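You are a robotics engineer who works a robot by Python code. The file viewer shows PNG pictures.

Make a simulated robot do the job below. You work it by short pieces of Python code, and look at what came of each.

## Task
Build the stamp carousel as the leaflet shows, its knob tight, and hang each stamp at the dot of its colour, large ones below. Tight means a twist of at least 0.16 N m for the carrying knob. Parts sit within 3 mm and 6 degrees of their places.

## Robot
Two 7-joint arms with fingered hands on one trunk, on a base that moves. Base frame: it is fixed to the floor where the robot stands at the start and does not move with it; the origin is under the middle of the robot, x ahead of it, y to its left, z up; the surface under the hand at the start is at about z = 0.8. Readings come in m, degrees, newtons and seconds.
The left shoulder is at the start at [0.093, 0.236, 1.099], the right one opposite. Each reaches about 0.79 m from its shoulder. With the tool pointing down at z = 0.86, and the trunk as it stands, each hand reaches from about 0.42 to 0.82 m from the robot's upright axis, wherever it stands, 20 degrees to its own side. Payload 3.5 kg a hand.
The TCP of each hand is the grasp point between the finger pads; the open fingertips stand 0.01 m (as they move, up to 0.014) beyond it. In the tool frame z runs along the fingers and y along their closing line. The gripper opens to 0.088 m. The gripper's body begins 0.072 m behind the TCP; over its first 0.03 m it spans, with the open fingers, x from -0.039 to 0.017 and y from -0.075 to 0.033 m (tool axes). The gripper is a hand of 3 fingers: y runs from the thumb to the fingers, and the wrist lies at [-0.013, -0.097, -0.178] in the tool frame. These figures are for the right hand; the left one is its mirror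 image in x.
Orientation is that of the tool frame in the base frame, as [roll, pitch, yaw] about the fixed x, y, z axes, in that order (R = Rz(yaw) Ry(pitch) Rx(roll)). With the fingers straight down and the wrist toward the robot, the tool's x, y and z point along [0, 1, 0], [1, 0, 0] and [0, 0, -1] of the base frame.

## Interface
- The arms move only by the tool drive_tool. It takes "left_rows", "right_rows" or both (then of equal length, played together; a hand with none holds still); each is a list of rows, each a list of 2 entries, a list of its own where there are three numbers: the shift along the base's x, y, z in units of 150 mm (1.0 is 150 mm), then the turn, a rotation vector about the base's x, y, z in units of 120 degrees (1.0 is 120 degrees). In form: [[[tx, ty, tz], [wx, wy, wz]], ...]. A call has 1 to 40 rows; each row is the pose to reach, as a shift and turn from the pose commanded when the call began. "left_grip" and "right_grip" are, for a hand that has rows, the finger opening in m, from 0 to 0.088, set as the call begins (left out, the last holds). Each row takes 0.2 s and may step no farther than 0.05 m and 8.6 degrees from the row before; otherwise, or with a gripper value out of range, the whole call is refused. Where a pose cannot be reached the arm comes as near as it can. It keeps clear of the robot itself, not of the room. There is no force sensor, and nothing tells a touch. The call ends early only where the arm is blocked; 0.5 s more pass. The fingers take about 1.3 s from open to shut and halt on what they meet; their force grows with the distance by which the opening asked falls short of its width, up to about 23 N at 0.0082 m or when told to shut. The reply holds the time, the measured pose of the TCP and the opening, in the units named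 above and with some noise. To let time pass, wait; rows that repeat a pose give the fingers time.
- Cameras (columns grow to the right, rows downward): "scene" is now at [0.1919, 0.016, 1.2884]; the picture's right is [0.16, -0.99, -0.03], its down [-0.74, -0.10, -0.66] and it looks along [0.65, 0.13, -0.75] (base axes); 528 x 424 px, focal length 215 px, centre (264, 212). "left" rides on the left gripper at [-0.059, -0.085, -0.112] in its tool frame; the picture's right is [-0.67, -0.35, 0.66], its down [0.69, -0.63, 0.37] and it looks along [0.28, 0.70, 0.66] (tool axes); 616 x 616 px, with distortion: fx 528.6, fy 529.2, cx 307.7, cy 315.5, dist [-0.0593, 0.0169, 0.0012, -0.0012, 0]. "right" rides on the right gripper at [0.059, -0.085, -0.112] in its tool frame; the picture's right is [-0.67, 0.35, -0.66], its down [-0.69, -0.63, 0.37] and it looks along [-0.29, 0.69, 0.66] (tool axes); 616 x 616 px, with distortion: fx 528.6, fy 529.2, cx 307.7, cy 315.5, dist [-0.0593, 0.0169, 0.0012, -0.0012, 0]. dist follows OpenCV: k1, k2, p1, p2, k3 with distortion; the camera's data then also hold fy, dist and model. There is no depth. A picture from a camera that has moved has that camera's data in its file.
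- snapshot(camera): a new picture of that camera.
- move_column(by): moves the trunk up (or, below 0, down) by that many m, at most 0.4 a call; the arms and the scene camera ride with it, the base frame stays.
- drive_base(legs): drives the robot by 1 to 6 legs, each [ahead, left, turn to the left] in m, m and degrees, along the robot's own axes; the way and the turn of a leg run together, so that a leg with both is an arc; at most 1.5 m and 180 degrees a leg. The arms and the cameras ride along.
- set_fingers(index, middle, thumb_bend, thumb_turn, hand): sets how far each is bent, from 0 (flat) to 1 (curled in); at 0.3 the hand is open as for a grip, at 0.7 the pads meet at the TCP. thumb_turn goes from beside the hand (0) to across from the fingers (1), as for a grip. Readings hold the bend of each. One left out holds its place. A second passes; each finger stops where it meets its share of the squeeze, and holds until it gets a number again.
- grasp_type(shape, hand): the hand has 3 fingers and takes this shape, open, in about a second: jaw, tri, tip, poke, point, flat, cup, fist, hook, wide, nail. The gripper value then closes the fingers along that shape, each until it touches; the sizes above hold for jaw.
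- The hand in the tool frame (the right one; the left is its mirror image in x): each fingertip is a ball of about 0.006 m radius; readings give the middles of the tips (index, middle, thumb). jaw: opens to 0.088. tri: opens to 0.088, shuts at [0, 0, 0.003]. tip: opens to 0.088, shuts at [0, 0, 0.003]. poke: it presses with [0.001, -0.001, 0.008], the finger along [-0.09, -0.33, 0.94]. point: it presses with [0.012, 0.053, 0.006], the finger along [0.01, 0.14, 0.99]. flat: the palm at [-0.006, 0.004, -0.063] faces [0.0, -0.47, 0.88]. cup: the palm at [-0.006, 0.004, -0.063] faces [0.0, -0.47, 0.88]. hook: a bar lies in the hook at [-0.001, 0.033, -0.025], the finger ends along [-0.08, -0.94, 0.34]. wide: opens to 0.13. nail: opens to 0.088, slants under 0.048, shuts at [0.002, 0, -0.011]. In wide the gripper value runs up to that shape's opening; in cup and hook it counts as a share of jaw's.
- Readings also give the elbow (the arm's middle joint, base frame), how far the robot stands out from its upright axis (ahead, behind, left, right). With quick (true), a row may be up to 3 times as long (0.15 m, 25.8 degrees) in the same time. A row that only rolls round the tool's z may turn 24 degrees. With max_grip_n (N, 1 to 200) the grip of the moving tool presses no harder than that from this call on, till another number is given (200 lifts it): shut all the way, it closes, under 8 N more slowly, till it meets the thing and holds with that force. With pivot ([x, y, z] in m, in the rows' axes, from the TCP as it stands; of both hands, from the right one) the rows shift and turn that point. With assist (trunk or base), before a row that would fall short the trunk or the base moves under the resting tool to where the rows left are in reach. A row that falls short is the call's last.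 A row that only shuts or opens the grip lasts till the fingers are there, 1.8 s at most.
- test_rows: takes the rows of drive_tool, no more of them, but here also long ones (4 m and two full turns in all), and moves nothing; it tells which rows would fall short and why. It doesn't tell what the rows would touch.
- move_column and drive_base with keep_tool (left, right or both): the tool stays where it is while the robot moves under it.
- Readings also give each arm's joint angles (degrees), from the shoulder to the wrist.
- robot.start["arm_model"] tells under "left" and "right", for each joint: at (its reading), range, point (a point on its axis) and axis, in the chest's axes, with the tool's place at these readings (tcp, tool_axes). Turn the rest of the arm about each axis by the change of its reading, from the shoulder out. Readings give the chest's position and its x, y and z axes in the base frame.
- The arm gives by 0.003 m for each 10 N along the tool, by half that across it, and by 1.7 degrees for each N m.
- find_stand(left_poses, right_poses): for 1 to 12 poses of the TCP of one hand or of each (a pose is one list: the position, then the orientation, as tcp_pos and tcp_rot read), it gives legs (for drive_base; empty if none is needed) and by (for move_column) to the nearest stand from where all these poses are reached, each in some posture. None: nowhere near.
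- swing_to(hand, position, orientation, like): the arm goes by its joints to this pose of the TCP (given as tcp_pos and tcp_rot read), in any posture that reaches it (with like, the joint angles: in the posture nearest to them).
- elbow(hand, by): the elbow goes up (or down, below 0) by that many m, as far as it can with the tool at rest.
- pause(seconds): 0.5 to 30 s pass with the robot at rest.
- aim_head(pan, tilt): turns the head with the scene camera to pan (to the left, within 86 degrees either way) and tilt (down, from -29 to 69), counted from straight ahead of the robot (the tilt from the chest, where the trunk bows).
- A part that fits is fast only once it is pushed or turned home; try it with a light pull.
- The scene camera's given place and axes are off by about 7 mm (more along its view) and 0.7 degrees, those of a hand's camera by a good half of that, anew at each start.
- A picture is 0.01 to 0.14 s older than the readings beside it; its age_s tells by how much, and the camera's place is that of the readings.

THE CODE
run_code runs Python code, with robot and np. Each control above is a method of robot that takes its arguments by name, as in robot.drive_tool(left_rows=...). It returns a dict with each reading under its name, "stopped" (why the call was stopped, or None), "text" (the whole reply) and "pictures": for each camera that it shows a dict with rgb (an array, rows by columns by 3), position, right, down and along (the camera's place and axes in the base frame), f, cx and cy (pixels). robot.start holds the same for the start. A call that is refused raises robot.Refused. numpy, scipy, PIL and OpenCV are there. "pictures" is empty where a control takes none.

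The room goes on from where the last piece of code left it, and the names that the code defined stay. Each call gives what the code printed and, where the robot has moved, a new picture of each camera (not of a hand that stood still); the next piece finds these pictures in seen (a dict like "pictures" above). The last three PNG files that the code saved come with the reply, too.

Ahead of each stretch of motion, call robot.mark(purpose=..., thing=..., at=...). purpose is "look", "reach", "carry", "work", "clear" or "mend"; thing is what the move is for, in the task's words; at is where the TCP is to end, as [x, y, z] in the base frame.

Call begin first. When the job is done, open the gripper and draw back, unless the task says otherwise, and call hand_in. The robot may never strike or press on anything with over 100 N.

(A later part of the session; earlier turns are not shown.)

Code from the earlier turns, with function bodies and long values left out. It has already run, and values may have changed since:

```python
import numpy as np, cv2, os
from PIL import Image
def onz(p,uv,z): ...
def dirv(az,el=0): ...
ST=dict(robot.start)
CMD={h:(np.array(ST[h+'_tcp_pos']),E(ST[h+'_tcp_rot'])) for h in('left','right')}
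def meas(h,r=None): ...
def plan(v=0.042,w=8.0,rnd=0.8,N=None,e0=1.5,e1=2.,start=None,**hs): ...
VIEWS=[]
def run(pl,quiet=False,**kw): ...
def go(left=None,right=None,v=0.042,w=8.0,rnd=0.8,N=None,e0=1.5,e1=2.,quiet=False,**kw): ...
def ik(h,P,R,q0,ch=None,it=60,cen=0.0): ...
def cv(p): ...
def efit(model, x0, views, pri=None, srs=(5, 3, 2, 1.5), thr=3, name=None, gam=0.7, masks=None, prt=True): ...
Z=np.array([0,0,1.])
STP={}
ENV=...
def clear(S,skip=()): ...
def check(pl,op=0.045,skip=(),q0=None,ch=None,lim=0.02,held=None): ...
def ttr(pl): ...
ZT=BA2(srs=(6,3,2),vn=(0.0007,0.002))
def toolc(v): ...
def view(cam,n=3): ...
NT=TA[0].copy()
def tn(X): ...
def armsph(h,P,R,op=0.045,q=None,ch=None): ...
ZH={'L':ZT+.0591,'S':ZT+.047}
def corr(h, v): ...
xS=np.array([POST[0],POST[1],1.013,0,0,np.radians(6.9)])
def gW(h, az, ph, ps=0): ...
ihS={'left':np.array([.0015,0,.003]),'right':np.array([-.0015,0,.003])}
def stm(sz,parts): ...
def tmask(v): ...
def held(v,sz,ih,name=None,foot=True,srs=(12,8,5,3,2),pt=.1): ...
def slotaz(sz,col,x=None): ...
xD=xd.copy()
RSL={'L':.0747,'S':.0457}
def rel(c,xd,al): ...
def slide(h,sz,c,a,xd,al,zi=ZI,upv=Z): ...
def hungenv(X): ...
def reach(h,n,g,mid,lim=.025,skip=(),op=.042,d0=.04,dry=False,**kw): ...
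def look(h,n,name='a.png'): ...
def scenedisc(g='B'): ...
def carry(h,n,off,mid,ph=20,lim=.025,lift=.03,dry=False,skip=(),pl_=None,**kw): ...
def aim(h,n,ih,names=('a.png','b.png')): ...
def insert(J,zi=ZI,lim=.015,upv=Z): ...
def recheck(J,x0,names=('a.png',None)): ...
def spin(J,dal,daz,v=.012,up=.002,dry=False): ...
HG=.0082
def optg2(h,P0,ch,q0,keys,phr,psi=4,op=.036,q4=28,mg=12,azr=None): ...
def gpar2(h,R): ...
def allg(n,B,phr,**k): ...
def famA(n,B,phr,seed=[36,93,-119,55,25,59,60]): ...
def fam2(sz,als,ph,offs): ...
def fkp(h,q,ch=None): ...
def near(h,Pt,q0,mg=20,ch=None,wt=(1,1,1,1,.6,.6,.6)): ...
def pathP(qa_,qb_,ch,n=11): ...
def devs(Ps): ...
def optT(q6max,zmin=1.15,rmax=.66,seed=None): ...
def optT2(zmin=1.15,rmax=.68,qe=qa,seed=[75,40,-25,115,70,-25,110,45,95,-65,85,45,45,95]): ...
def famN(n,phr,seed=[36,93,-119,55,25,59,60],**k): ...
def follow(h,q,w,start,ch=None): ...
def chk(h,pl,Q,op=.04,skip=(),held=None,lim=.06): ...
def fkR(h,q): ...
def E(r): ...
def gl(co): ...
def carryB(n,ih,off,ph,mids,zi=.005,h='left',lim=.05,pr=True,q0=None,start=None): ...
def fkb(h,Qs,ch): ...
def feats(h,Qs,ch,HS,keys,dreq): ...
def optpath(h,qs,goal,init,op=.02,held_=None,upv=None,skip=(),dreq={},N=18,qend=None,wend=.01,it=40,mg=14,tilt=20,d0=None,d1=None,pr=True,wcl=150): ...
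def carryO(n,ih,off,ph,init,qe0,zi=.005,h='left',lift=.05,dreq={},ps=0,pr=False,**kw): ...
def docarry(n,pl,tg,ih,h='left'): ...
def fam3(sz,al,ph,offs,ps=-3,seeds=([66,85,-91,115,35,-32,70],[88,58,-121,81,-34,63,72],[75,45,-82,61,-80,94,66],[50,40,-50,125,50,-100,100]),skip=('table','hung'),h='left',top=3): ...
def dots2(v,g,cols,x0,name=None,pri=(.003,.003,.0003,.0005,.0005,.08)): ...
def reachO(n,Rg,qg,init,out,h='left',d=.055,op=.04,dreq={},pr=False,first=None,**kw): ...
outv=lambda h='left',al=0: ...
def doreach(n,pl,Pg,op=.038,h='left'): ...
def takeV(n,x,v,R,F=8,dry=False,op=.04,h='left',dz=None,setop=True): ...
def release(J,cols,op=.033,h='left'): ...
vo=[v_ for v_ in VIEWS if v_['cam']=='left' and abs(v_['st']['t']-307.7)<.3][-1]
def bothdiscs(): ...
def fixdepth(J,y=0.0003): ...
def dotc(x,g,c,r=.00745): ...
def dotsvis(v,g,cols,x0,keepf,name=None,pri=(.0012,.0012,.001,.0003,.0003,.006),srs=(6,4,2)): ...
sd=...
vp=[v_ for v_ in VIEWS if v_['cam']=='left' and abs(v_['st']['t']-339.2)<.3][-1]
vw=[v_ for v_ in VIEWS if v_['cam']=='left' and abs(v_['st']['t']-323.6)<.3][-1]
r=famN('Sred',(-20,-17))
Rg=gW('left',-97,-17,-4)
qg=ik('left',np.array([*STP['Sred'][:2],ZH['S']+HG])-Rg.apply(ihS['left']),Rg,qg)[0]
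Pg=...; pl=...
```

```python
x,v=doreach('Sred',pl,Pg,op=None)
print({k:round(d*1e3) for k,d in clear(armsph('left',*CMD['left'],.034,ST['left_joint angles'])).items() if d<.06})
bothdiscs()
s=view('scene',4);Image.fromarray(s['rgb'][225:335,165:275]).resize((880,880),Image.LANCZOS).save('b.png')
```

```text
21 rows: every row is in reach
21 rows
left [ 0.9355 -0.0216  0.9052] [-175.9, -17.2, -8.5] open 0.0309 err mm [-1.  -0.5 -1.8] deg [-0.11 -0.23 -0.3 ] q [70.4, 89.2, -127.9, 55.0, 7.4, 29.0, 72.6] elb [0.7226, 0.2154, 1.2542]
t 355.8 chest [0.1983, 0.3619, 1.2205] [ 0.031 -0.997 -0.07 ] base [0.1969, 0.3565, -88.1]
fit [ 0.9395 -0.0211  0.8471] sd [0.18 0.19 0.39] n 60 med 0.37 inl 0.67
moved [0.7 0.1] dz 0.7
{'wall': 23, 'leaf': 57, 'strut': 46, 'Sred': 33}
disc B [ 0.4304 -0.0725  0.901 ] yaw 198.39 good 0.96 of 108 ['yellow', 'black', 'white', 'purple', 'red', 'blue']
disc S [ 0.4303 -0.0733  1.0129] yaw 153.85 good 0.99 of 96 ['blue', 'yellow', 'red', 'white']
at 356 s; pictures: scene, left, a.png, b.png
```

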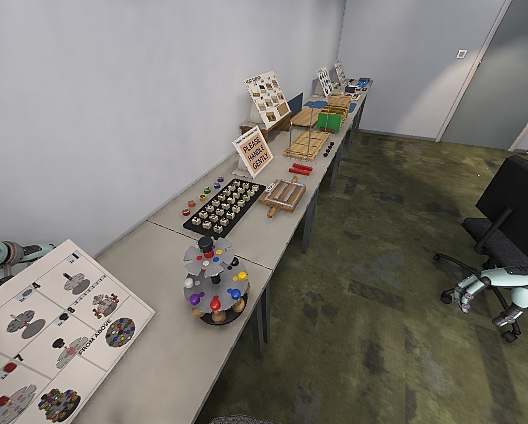

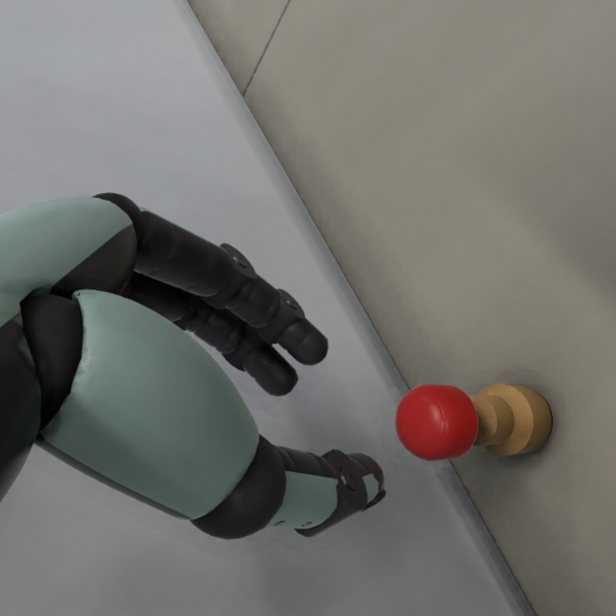

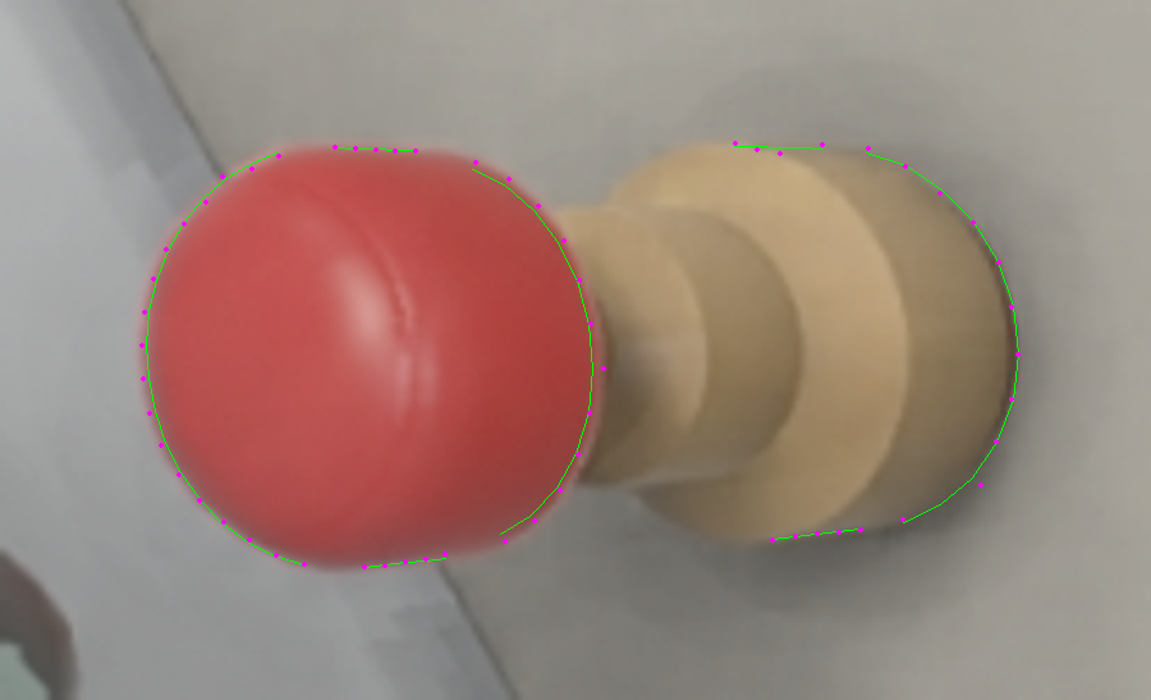

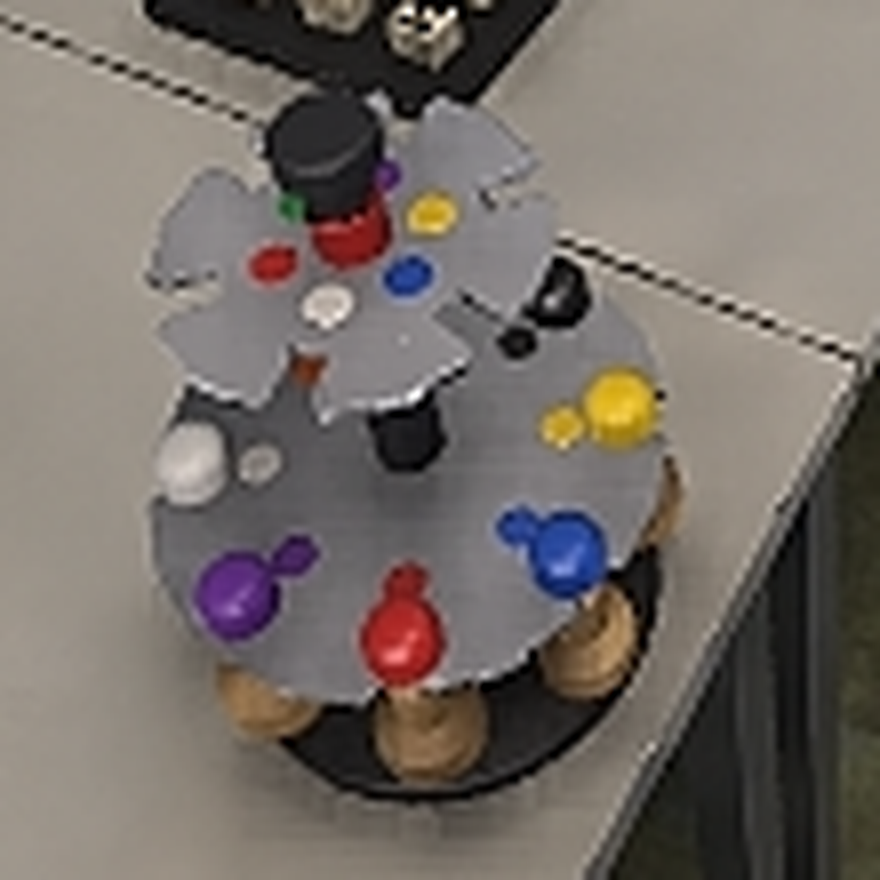

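```python
c,a,ih=takeV('Sred',x,v,Rg,dz=.0002,op=.037)
cands={}
for k_,(off,init,qe0) in enumerate(((90,[[80,100,-126,62,5,45,55],[100,98,-120,72,-25,70,40],[108,85,-118,90,-50,85,28]],[107,75,-118,99,-58,85,23]),)):
    print('---',k_);cands[k_]=carryO('Sred',ih,off,-17,init,qe0,zi=.005,dreq={'leaf':.06,'discS':.025,'knob':.035,'wall':.03},pr=True,tilt=14)
```

```text
5 rows, margin [103.  60.  21.  42. 153. 132.  99.] end [  55.   82. -116.   44.   10.   32.   69.] {'wall': (20, 4), 'leaf': (19, 4), 'strut': (30, 4)}
5 rows: every row is in reach
5 rows
left [ 0.9402 -0.0179  0.858 ] [-175.7, -17.0, -8.5] open 0.0346 err mm [ 0.2  0.8 -0. ] deg [ 0.11 -0.06 -0.24] q [57.3, 82.3, -119.7, 45.7, 15.0, 31.3, 65.6] elb [0.7192, 0.2058, 1.2059]
t 357.2 chest [0.1984, 0.3619, 1.2205] [ 0.031 -0.997 -0.07 ] base [0.1969, 0.3565, -88.1]
t 358.3 opening 0.0171 [[-0.0049, 0.0145, 0.0026], [0.0105, 0.0115, 0.004], [-0.0008, -0.0195, 0.0037]] None
  (moving: left 2 of 3 alike)
held: head bottom [ 0.9399 -0.0167  0.8489] tilt [-0.9  2.5] in tool [-2.8 -2.3  9.4] axis [15.9 -6.4]
--- 0
cost 3.36 null 0.01 logman -9.2 len 0.54 t 1s
[  69.   88. -127.   52.    7.   31.   73.] [ 0.94  -0.019  0.908] [-97. -17.  -4.]
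[  74.   92. -126.   54.   -1.   42.   61.] [ 0.925 -0.027  0.948] [-111.  -18.   -3.]
[  80.   93. -125.   54.  -10.   52.   53.] [ 0.895 -0.056  0.986] [-125.  -19.   -1.]
[  87.   92. -124.   55.  -19.   61.   46.] [ 0.851 -0.088  1.02 ] [-139.  -21.   -0.]
[  93.   92. -123.   59.  -27.   68.   41.] [ 0.799 -0.109  1.044] [-154.  -22.   -1.]
[  99.   91. -123.   66.  -35.   73.   35.] [ 0.741 -0.112  1.057] [-169.  -22.   -2.]
[ 103.   91. -123.   75.  -42.   77.   29.] [ 0.681 -0.099  1.059] [175. -21.  -3.]
[ 107.   91. -123.   85.  -49.   80.   25.] [ 0.621 -0.078  1.056] [158. -20.  -5.]
[ 109.   88. -123.   95.  -54.   82.   21.] [ 0.562 -0.051  1.05 ] [141. -18.  -6.]
[ 112.   84. -123.  105.  -59.   83.   18.] [ 0.504 -0.02   1.043] [124. -16.  -6.]
22 rows, margin [ 59.  54.  21.  40. 106.  81. 102.] end [ 109.   81. -122.  104.  -58.   80.   19.] {'wall': (21, 0), 'leaf': (27, 0), 'strut': (34, 0), 'discS': (10, 21)}
err 0.0002 tilt 8.0
  with centring: 22 rows, margin [ 74.  53.  24.  40.  96.  76. 101.] end [  94.   84. -102.  104.  -68.   86.   23.] {'wall': (21, 0), 'discS': (10, 21)}
  slide: 6 rows, margin [ 61.  66.  25.  40. 106.  85. 150.] end [ 108.   76. -120.  101.  -55.   78.   22.] {'knob': (23, 5), 'collar': (26, 5), 'discS': (1, 4)}
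at 358 s; pictures: scene, left, a.png
```

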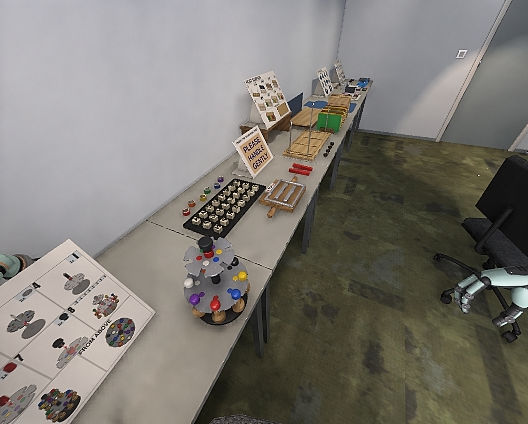

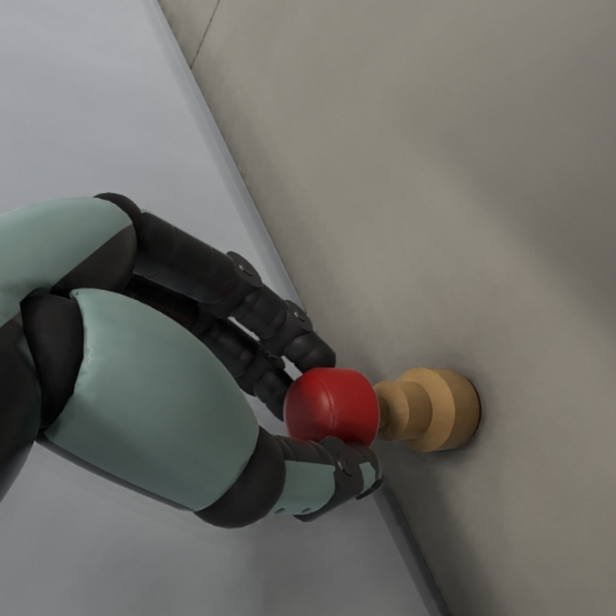

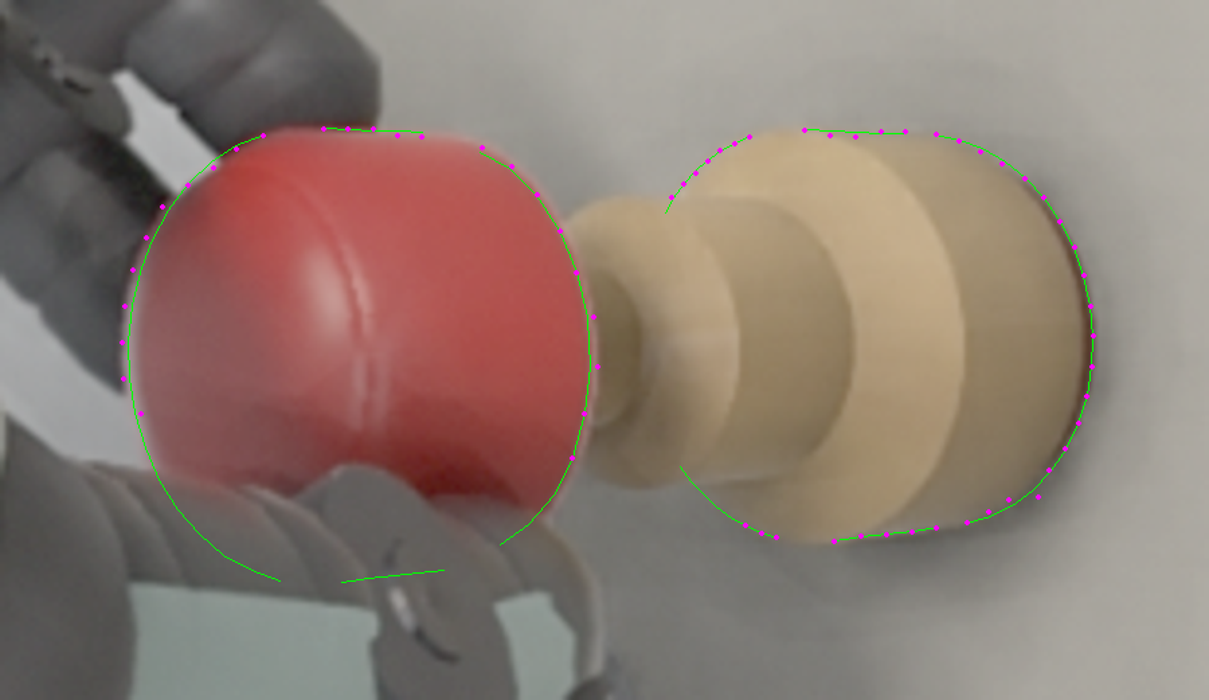

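```python
pl,tg=cands[0];J=docarry('Sred',pl,tg,ih);print(ST['left_fingertips'])
```

```text
22 rows: every row is in reach
22 rows
left [ 0.497  -0.0269  1.0276] [-173.3, -16.1, -148.1] open 0.0149 err mm [ 1.1 -1.1  0.2] deg [-0.15  0.11 -0.05] q [107.4, 83.2, -118.7, 105.2, -60.1, 80.9, 20.0] elb [0.6827, 0.1672, 1.3381]
t 363.8 chest [0.1964, 0.361, 1.219] [ 0.031 -0.997 -0.072] base [0.1969, 0.3565, -88.1]
  (moving: left 2 of 3 alike)
held: head bottom [ 0.4965 -0.0283  1.0181] tilt [0.9 6.5] in tool [-2.5 -1.5  9.5] axis [11.8 -1.5]
disc S [ 0.4276 -0.0738  1.013 ] yaw 154.12 good 0.67 of 49 ['green', 'red', 'white']
al 394.1 radial 82.6 tang -1.0 up 5.1
[[-0.0062, 0.0138, 0.0046], [0.0092, 0.0124, 0.0029], [0.0001, -0.0169, 0.0029]]
at 364 s; pictures: scene, left, a.png, b.png
```

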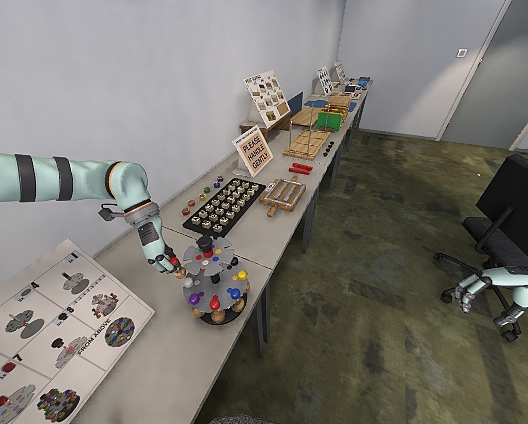

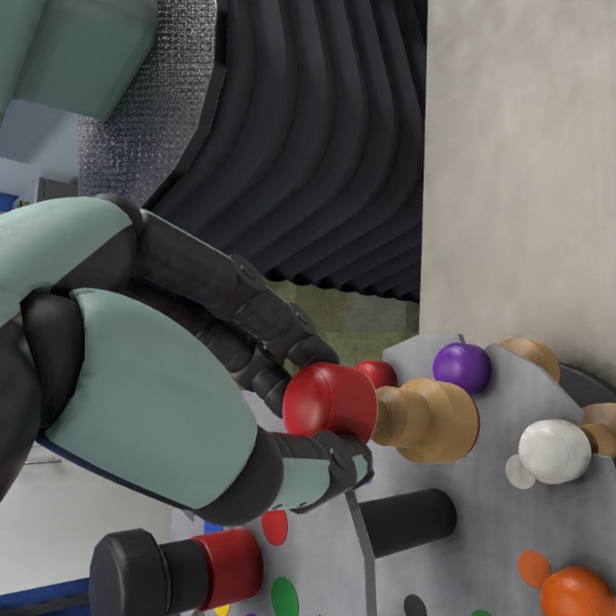

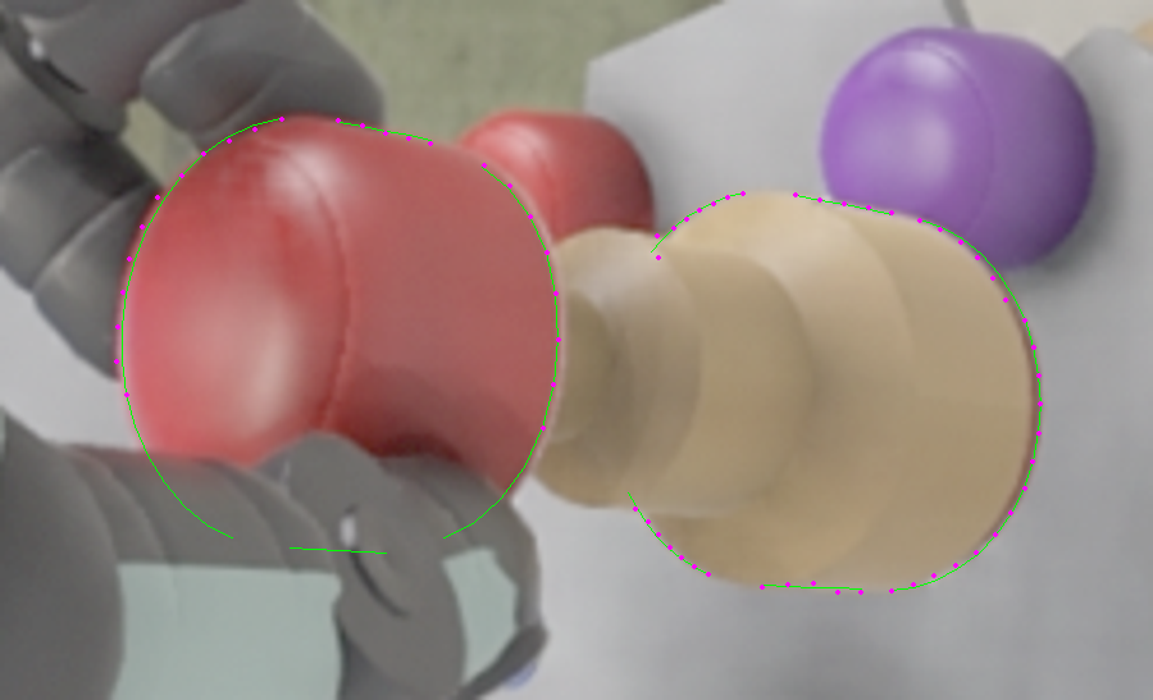

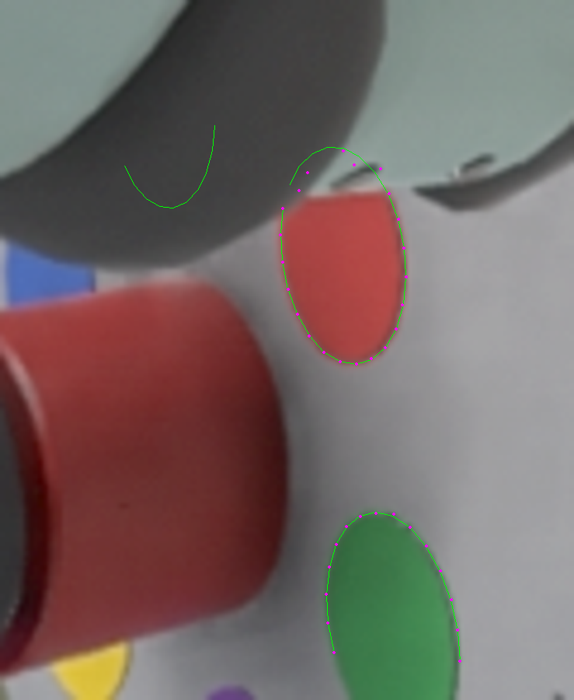

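```python
v=J['v'];x0=xS.copy();x0[:3]=[.4295,-.0733,1.013]
xd=dotsvis(v,'S',['red','green'],x0,lambda c,uv:(uv[:,1]>515)&(uv[:,1]<612),'b.png',pri=(.002,.002,.001,.0003,.0003,.006),srs=(8,5,3,2));al=slotaz('S','red',xd);rel(J['c'],xd,al);J['xd']=xd;J['al']=al
def insert2(J,zi=.0045,upv=Z,rs=None):
    h,n=J['h'],J['n'];sz=n[0];g='B' if sz=='L' else 'S';xd,al=J['xd'],J['al']
    w=slide(h,sz,J['c'],J['a'],xd,al,zi,upv)
    if rs: w[1]=(w[1][0]+dirv(al)*(rs-RSL[sz]),w[1][1])
    pl=plan(**{h:w},v=.009,rnd=.3);check(pl,op=.018,lim=.02,skip=())
    if not ttr(pl): return
    run(pl);v=view(h,4);t_,R_=toolc(v);c=t_+R_.apply(J['ih'][0]);print('by the earlier in-hand pose:',end=' ');rel(c,xd,al);c2,a2,ih2=held(v,sz,J['ih'],'a.png',foot=False,pt=.01,srs=(8,5,3,2))
    return J|dict(v=v,c=c)
if abs((J['c']-xd[:3])@dirv(al+90))<.005: J=insert2(J,zi=.005,rs=.0462);bothdiscs()
```

```text
fit [ 0.4295 -0.0734  1.014   0.      0.      2.688 ] sd [1.25 0.28 0.87 0.3  0.3  5.31] n 30 med 0.21 inl 1.00
al 394.0 radial 80.8 tang -0.2 up 4.2
left 6 rows ikerr 0.0001 margin [ 71.  64.  38.  41.  91.  67. 146.] end [ 87.  76. -90.  96. -73.  97.  26.] {'knob': (17, 5), 'discS': (5, 3)}
6 rows: every row is in reach
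6 rows
left [ 0.4666 -0.0466  1.0293] [-178.6, -12.0, -146.9] open 0.0146 err mm [-0.4 -0.5  0.8] deg [-0.11  0.3  -0.12] q [106.0, 73.6, -116.9, 97.1, -57.0, 87.0, 20.7] elb [0.6521, 0.1273, 1.3353]
t 365.5 chest [0.1962, 0.3608, 1.219] [ 0.031 -0.997 -0.072] base [0.1969, 0.3565, -88.1]
  (moving: left 3 of 4 alike)
by the earlier in-hand pose: al 394.0 radial 45.6 tang 0.8 up 6.6
held: head bottom [ 0.4704 -0.048   1.0232] tilt [ 0.3 -0.1] in tool [-4.4 -4.2  6.5] axis [11.7 -1.7]
disc B [ 0.4306 -0.0724  0.901 ] yaw 198.73 good 0.95 of 109 ['yellow', 'black', 'white', 'purple', 'red', 'blue']
disc S [ 0.4304 -0.0731  1.0129] yaw 155.34 good 1.00 of 90 ['blue', 'yellow', 'red', 'white']
at 365 s; pictures: scene, left, b.png, a.png
```

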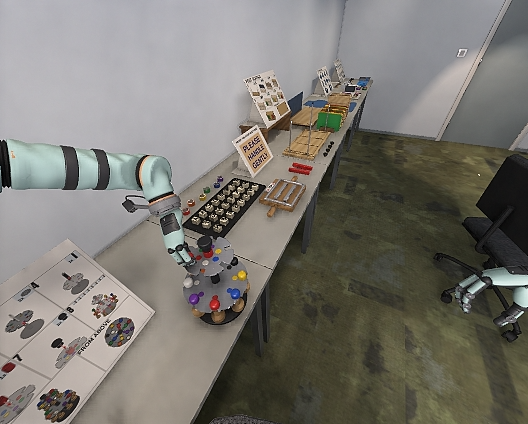

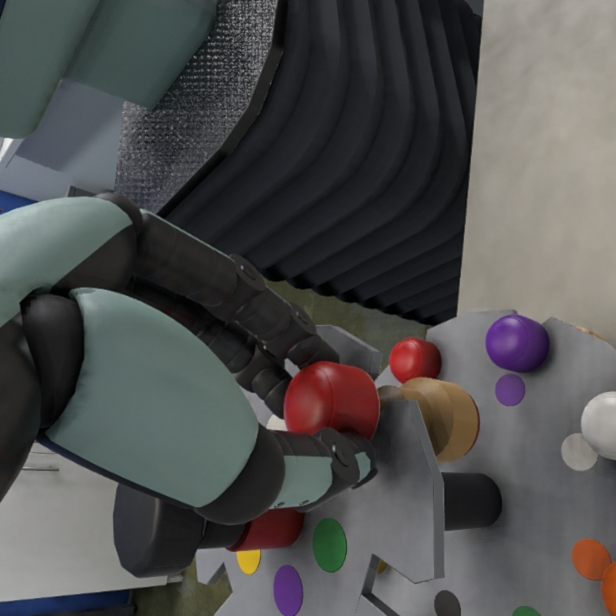

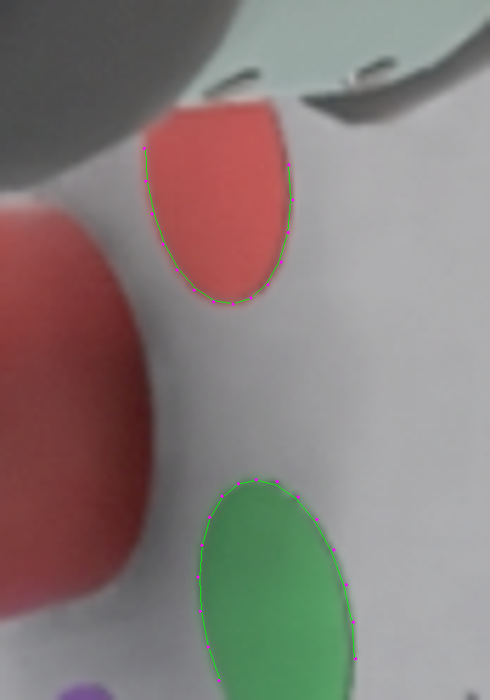

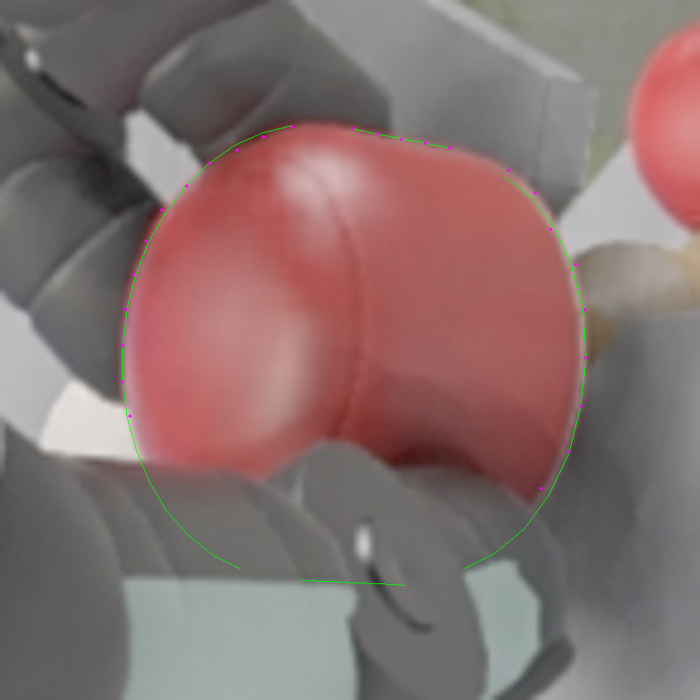

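```python
def finish(J,cols,up=.003,op=.031,h='left'):
    n=J['n'];sz=n[0];g='B' if sz=='L' else 'S';x0=J['xd'].copy();x0[5]=(xD if sz=='L' else xS)[5]
    xd=dots2(J['v'],g,cols,x0,'b.png',pri=(.002,.002,.001,.0003,.0003,.01));al=slotaz(sz,n[1:],xd);rel(J['c'],xd,al);d=J['c']-xd[:3]
    if abs(d@dirv(al)-RSL[sz])>.004: print('NOT SEATED');return
    mv=dirv(al)*(RSL[sz]-d@dirv(al))+Z*(up-d[2])
    if np.linalg.norm(mv)>.0015: go(**{h:[(CMD[h][0]+mv,CMD[h][1])]},N=2,quiet=True)
    return release(J|dict(xd=xd,al=al),cols,op,h)
v=finish(J,['green','purple'],up=.0035)
```

```text
fit [ 0.4294 -0.0728  1.0156  0.      0.      2.7007] sd [0.42 0.09 0.36 0.3  0.3  4.18] n 43 med 0.20 inl 0.95
al 394.7 radial 45.4 tang -0.2 up 4.9
t 366.8 opening 0.0286 [[-0.0048, 0.0219, 0.0032], [0.0086, 0.0205, 0.0033], [-0.0001, -0.0223, 0.0027]] None
  (moving: left 1 of 3 alike)
fit [ 0.4294 -0.0728  1.0157  0.     -0.      2.7019] sd [0.29 0.08 0.24 0.5  0.5  4.15] n 43 med 0.18 inl 0.86
al 394.8 radial 46.2 tang -1.0 up 0.0
at 367 s; pictures: scene, left, b.png, a.png
```

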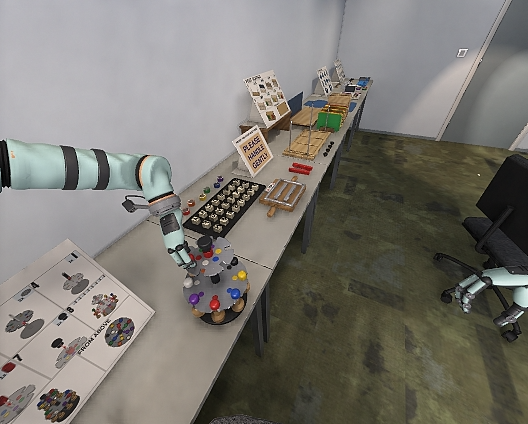

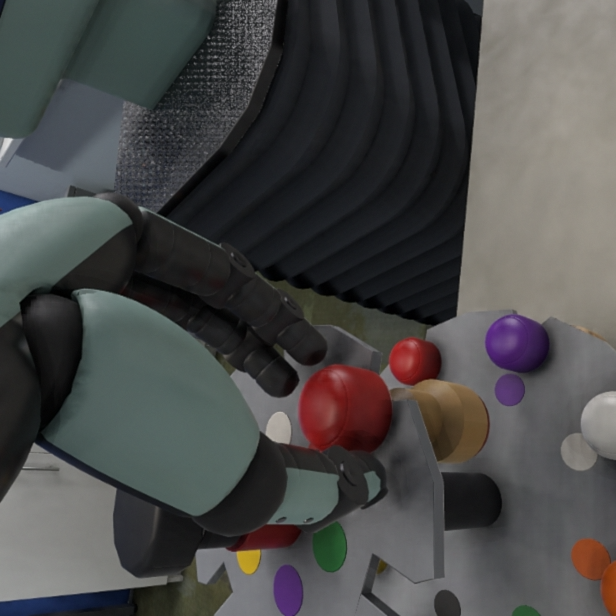

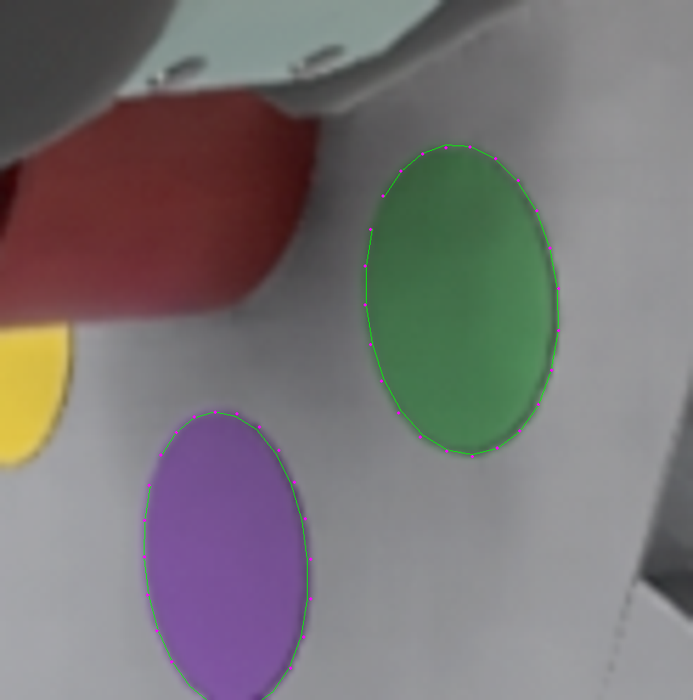

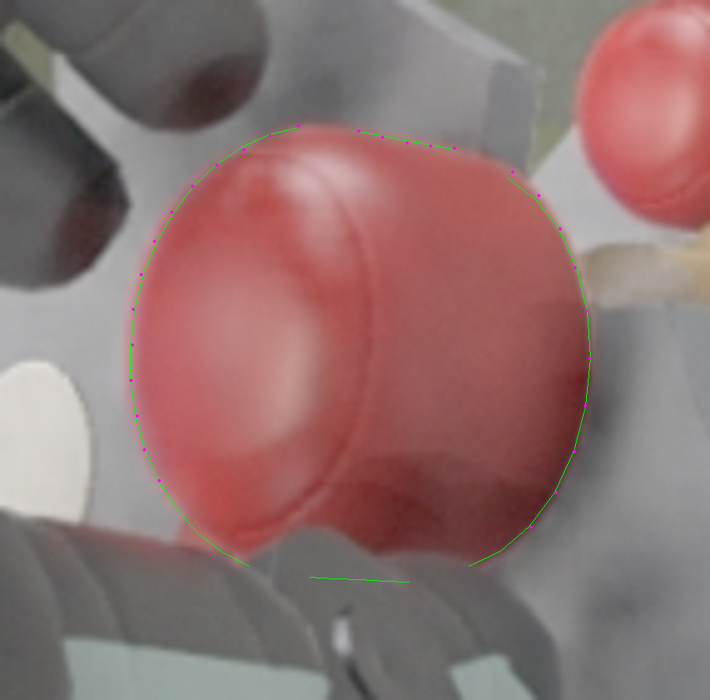

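```python
for phr in((0,8),(-4,4),(5,10)):
    r=famN('Sgreen',phr);print(round(r[0]*1e3),r[1].round(0),gpar2('left',r[2]).round(0),r[3])
r=famN('Sgreen',(2,8));Rg=r[2];qg=r[1]
p0,R0=CMD['left'];o_=outv('left',35);first=[(p0+Z*.014+o_*.002,R0,.4),(p0+Z*.03+o_*.015,R0,.6)]
cands={}
for k_,init in enumerate(([[100,95,-115,95,-50,85,25],[85,118,-110,80,-30,75,45],[55,118,-115,65,5,70,55]],[[90,95,-100,95,-50,85,25],[60,115,-85,75,-25,75,50],[35,115,-100,62,15,68,58]])):
    print('---',k_);cands[k_]=reachO('Sgreen',Rg,qg,init,o_,first=first,pr=True,op=.036,d=.05)
```

```text
33 [  31.   95. -121.   52.   40.   54.   56.] [-75.  -0.  -4.] leaf
33 [  31.   95. -121.   52.   39.   56.   47.] [-83.  -4.  -4.] leaf
28 [  28.   95. -120.   53.   46.   55.   61.] [-66.   5.  -2.] leaf
--- 0
cost 7.66 null 0.03 logman -9.2 len 0.77 t 2s
[ 109.   77. -118.   98.  -59.   92.   19.] [ 0.48  -0.038  1.058] [124. -12.  -1.]
[ 113.   88. -118.   96.  -56.   94.   28.] [ 0.527 -0.036  1.101] [142. -13.   1.]
[ 112.   93. -120.   86.  -55.   92.   34.] [ 0.607 -0.062  1.108] [162. -14.  -0.]
[ 108.   94. -121.   72.  -50.   87.   39.] [ 0.7   -0.086  1.1  ] [-178.  -15.   -2.]
[ 100.   94. -122.   60.  -42.   78.   45.] [ 0.79  -0.091  1.078] [-158.  -17.   -4.]
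[  90.   95. -123.   55.  -31.   67.   49.] [ 0.863 -0.06   1.035] [-141.  -18.   -5.]
[  79.  100. -125.   59.  -18.   56.   50.] [0.903 0.012 0.972] [-128.  -16.   -6.]
[  65.  102. -128.   59.   -1.   53.   47.] [0.933 0.103 0.923] [-115.  -11.   -8.]
[  52.  101. -131.   56.   15.   58.   46.] [0.956 0.185 0.903] [-100.   -6.   -9.]
[  43.  101. -133.   53.   31.   62.   56.] [0.968 0.216 0.908] [-79.   2.  -4.]
26 rows, margin [ 57.  45.  14.  46. 106.  70. 116.] end [  44.  101. -133.   53.   32.   62.   56.] {'wall': (20, 25), 'knob': (22, 0), 'collar': (27, 0), 'discS': (10, 0), 'Sgreen': (33, 23), 'hung': (3, 0)}
err 0.0001 want [  37.  101. -124.   53.   29.   61.   58.]
  with centring: 26 rows, margin [ 61.  44.  31.  46. 105.  69. 112.] end [  28.  102. -112.   54.   26.   60.   60.] {'wall': (20, 25), 'knob': (22, 0), 'discS': (10, 0), 'hung': (3, 0)}
  down: 3 rows, margin [100.  49.  14.  43. 122.  99. 117.] end [  34.   91. -132.   45.   42.   65.   52.] {'wall': (20, 0), 'leaf': (30, 2), 'strut': (32, 2)}
--- 1
cost 8.06 null 0.05 logman -9.2 len 0.77 t 2s
[ 109.   77. -118.   98.  -59.   92.   19.] [ 0.48  -0.038  1.058] [124. -12.  -1.]
[ 111.   92. -117.   97.  -52.   93.   21.] [ 0.528 -0.034  1.105] [140. -20.   3.]
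[ 111.  101. -117.   89.  -49.   93.   23.] [ 0.612 -0.047  1.127] [159. -25.   5.]
[ 110.  105. -118.   77.  -49.   90.   29.] [ 0.708 -0.058  1.138] [178. -26.   3.]
[ 108.  104. -120.   65.  -49.   84.   38.] [ 0.798 -0.057  1.127] [-163.  -24.   -2.]
[ 101.  102. -125.   60.  -46.   74.   47.] [ 0.864 -0.029  1.072] [-147.  -19.   -8.]
[  89.  101. -130.   60.  -34.   62.   55.] [0.905 0.028 0.992] [-133.  -14.  -14.]
[  73.  101. -133.   59.  -15.   52.   55.] [0.933 0.106 0.926] [-119.  -11.  -16.]
[  57.  101. -133.   56.    9.   54.   51.] [0.955 0.184 0.899] [-102.   -7.  -13.]
[  44.  101. -133.   53.   32.   62.   56.] [0.968 0.216 0.908] [-79.   2.  -4.]
27 rows, margin [ 59.  42.  13.  46. 106.  71. 116.] end [  44.  100. -134.   53.   32.   62.   56.] {'wall': (20, 26), 'knob': (22, 0), 'collar': (27, 0), 'discS': (10, 0), 'Sgreen': (32, 24), 'hung': (3, 0)}
err 0.0001 want [  37.  101. -124.   53.   29.   61.   58.]
  with centring: 27 rows, margin [ 62.  42.  31.  46. 105.  70. 112.] end [  29.  102. -113.   54.   26.   60.   60.] {'wall': (20, 26), 'knob': (22, 0), 'discS': (10, 0), 'hung': (3, 0)}
  down: 3 rows, margin [100.  49.  13.  43. 122.  99. 117.] end [  34.   91. -133.   45.   42.   65.   52.] {'wall': (20, 0), 'leaf': (30, 2), 'strut': (31, 2)}
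at 367 s; pictures: none, as the robot has not moved
```

```python
r=famN('Sgreen',(-1,8));Rg=r[2];qg=r[1];print(round(r[0]*1e3),r[1].round(0),gpar2('left',r[2]).round(0),r[3])
pl,Pg=reachO('Sgreen',Rg,qg,[[100,95,-115,95,-50,85,25],[85,118,-110,80,-30,75,45],[55,118,-115,65,5,70,55]],o_,first=first,pr=True,op=.036,d=.06,dreq={'table':.115,'Syellow':.06})
```

```text
33 [  31.   95. -121.   52.   40.   55.   53.] [-77.  -1.  -4.] leaf
cost 10.15 null 0.08 logman -9.2 len 0.76 t 3s
[ 109.   77. -118.   98.  -59.   92.   19.] [ 0.48  -0.038  1.058] [124. -12.  -1.]
[ 106.   89. -116.   91.  -47.  102.   10.] [ 0.52  -0.03   1.107] [137. -23.  13.]
[ 100.   97. -117.   81.  -37.  113.    2.] [ 0.591 -0.026  1.136] [150. -31.  27.]
[  93.  105. -120.   73.  -27.  122.   -4.] [0.677 0.001 1.152] [166. -35.  38.]
[  87.  114. -126.   69.  -15.  126.   -5.] [0.754 0.054 1.154] [-175.  -34.   47.]
[  82.  124. -130.   70.   -4.  119.    3.] [0.814 0.118 1.15 ] [-148.  -24.   50.]
[  73.  132. -126.   71.    3.  104.   18.] [0.861 0.17  1.139] [-122.  -11.   42.]
[  61.  132. -120.   70.    6.   87.   35.] [0.906 0.2   1.114] [-104.   -4.   26.]
[  54.  124. -121.   64.    8.   72.   51.] [0.948 0.213 1.048] [-92.  -1.   9.]
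[  48.  106. -130.   60.   29.   53.   59.] [0.968 0.216 0.918] [-77.  -1.  -4.]
29 rows, margin [ 61.  14.  15.  47. 106.  39. 113.] end [  49.  106. -132.   60.   29.   53.   59.] {'wall': (24, 28), 'knob': (22, 0), 'collar': (27, 0), 'discS': (10, 0), 'hung': (3, 0)}
err 0.0001 want [  40.  106. -121.   60.   28.   52.   60.]
  with centring: 29 rows, margin [ 63.  17.  26.  47. 105.  38. 111.] end [  28.  107. -109.   61.   26.   51.   61.] {'wall': (24, 28), 'knob': (22, 0), 'discS': (10, 0), 'hung': (3, 0)}
  down: 4 rows, margin [104.  43.  14.  50. 119. 107. 115.] end [  38.   94. -133.   52.   45.   57.   51.] {'wall': (24, 0), 'leaf': (32, 3), 'strut': (39, 3)}
at 367 s; pictures: none, as the robot has not moved
```

```python
pl,Pg=reachO('Sgreen',Rg,qg,[[112,93,-120,86,-55,92,34],[100,96,-122,60,-42,78,45],[80,105,-123,60,-20,62,50],[58,110,-125,62,8,60,50]],o_,first=first,pr=True,op=.036,d=.06,dreq={'table':.115,'Syellow':.06})
```

```text
cost 10.15 null 0.04 logman -9.2 len 0.77 t 2s
[ 109.   77. -118.   98.  -59.   92.   19.] [ 0.48  -0.038  1.058] [124. -12.  -1.]
[ 113.   87. -119.   96.  -57.   94.   28.] [ 0.526 -0.037  1.095] [141. -11.   0.]
[ 110.   90. -121.   85.  -55.   90.   35.] [ 0.603 -0.068  1.09 ] [161. -11.  -2.]
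[ 104.   89. -122.   71.  -48.   83.   40.] [ 0.691 -0.099  1.068] [-179.  -13.   -4.]
[  94.   88. -121.   57.  -38.   74.   44.] [ 0.778 -0.111  1.038] [-159.  -16.   -6.]
[  82.   89. -119.   51.  -25.   64.   47.] [ 0.852 -0.086  1.   ] [-142.  -19.   -5.]
[  70.   96. -118.   56.  -11.   56.   44.] [ 0.896 -0.009  0.956] [-130.  -18.   -4.]
[  59.  103. -120.   60.    3.   55.   39.] [0.931 0.092 0.931] [-118.  -14.   -4.]
[  49.  105. -125.   57.   15.   60.   40.] [0.961 0.181 0.926] [-104.   -9.   -5.]
[  46.  106. -129.   60.   29.   53.   59.] [0.968 0.216 0.918] [-77.  -1.  -4.]
27 rows, margin [ 57.  41.  18.  46. 106.  70. 113.] end [  46.  106. -129.   60.   29.   53.   59.] {'wall': (24, 26), 'knob': (22, 0), 'collar': (27, 0), 'discS': (10, 0), 'hung': (3, 0)}
err 0.0002 want [  40.  106. -121.   60.   28.   52.   60.]
  with centring: 27 rows, margin [ 61.  40.  31.  46. 104.  69. 111.] end [  27.  107. -108.   61.   26.   51.   61.] {'wall': (24, 26), 'knob': (22, 0), 'discS': (10, 0), 'hung': (3, 0)}
  down: 4 rows, margin [102.  43.  17.  50. 121. 108. 114.] end [  36.   94. -129.   52.   43.   56.   51.] {'wall': (24, 0), 'leaf': (32, 3), 'strut': (39, 3)}
at 367 s; pictures: none, as the robot has not moved
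```

```python
x,v=doreach('Sgreen',pl,Pg,op=.036)
print({k:round(d*1e3) for k,d in clear(armsph('left',*CMD['left'],.034,ST['left_joint angles'])).items() if d<.06});print(corr('left',v),CMD['left'][0]-meas('left')[0])
DYAW=xS[5]-xD[5];bothdiscs()
s=view('scene',4);Image.fromarray(s['rgb'][225:335,165:275]).resize((880,880),Image.LANCZOS).save('b.png')
```

```text
27 rows: every row is in reach
27 rows
left [0.9685 0.2154 0.9189] [-175.8, -1.2, 12.6] open 0.0331 err mm [ 0.3 -0.9  1.4] deg [ 0.24 -0.15 -0.23] q [42.0, 107.5, -122.6, 62.0, 26.9, 51.2, 59.9] elb [0.7338, 0.3206, 1.2854]
t 373.2 chest [0.1976, 0.3632, 1.2205] [ 0.031 -0.997 -0.07 ] base [0.1969, 0.3565, -88.1]
fit [0.9712 0.2169 0.8467] sd [0.24 0.17 0.48] n 62 med 0.34 inl 0.73
moved [1.5 0. ] dz 0.3
{'wall': 24, 'leaf': 46, 'strut': 55, 'Sgreen': 44}
[ 0.0005  0.0024 -0.0017] [-0.0003  0.0009 -0.0014]
disc B [ 0.4304 -0.0723  0.901 ] yaw 198.54 good 0.96 of 108 ['yellow', 'black', 'white', 'purple', 'red', 'blue']
disc S [ 0.4302 -0.0731  1.0129] yaw 154.97 good 0.97 of 96 ['blue', 'yellow', 'red', 'white']
at 373 s; pictures: scene, left, a.png, b.png
```

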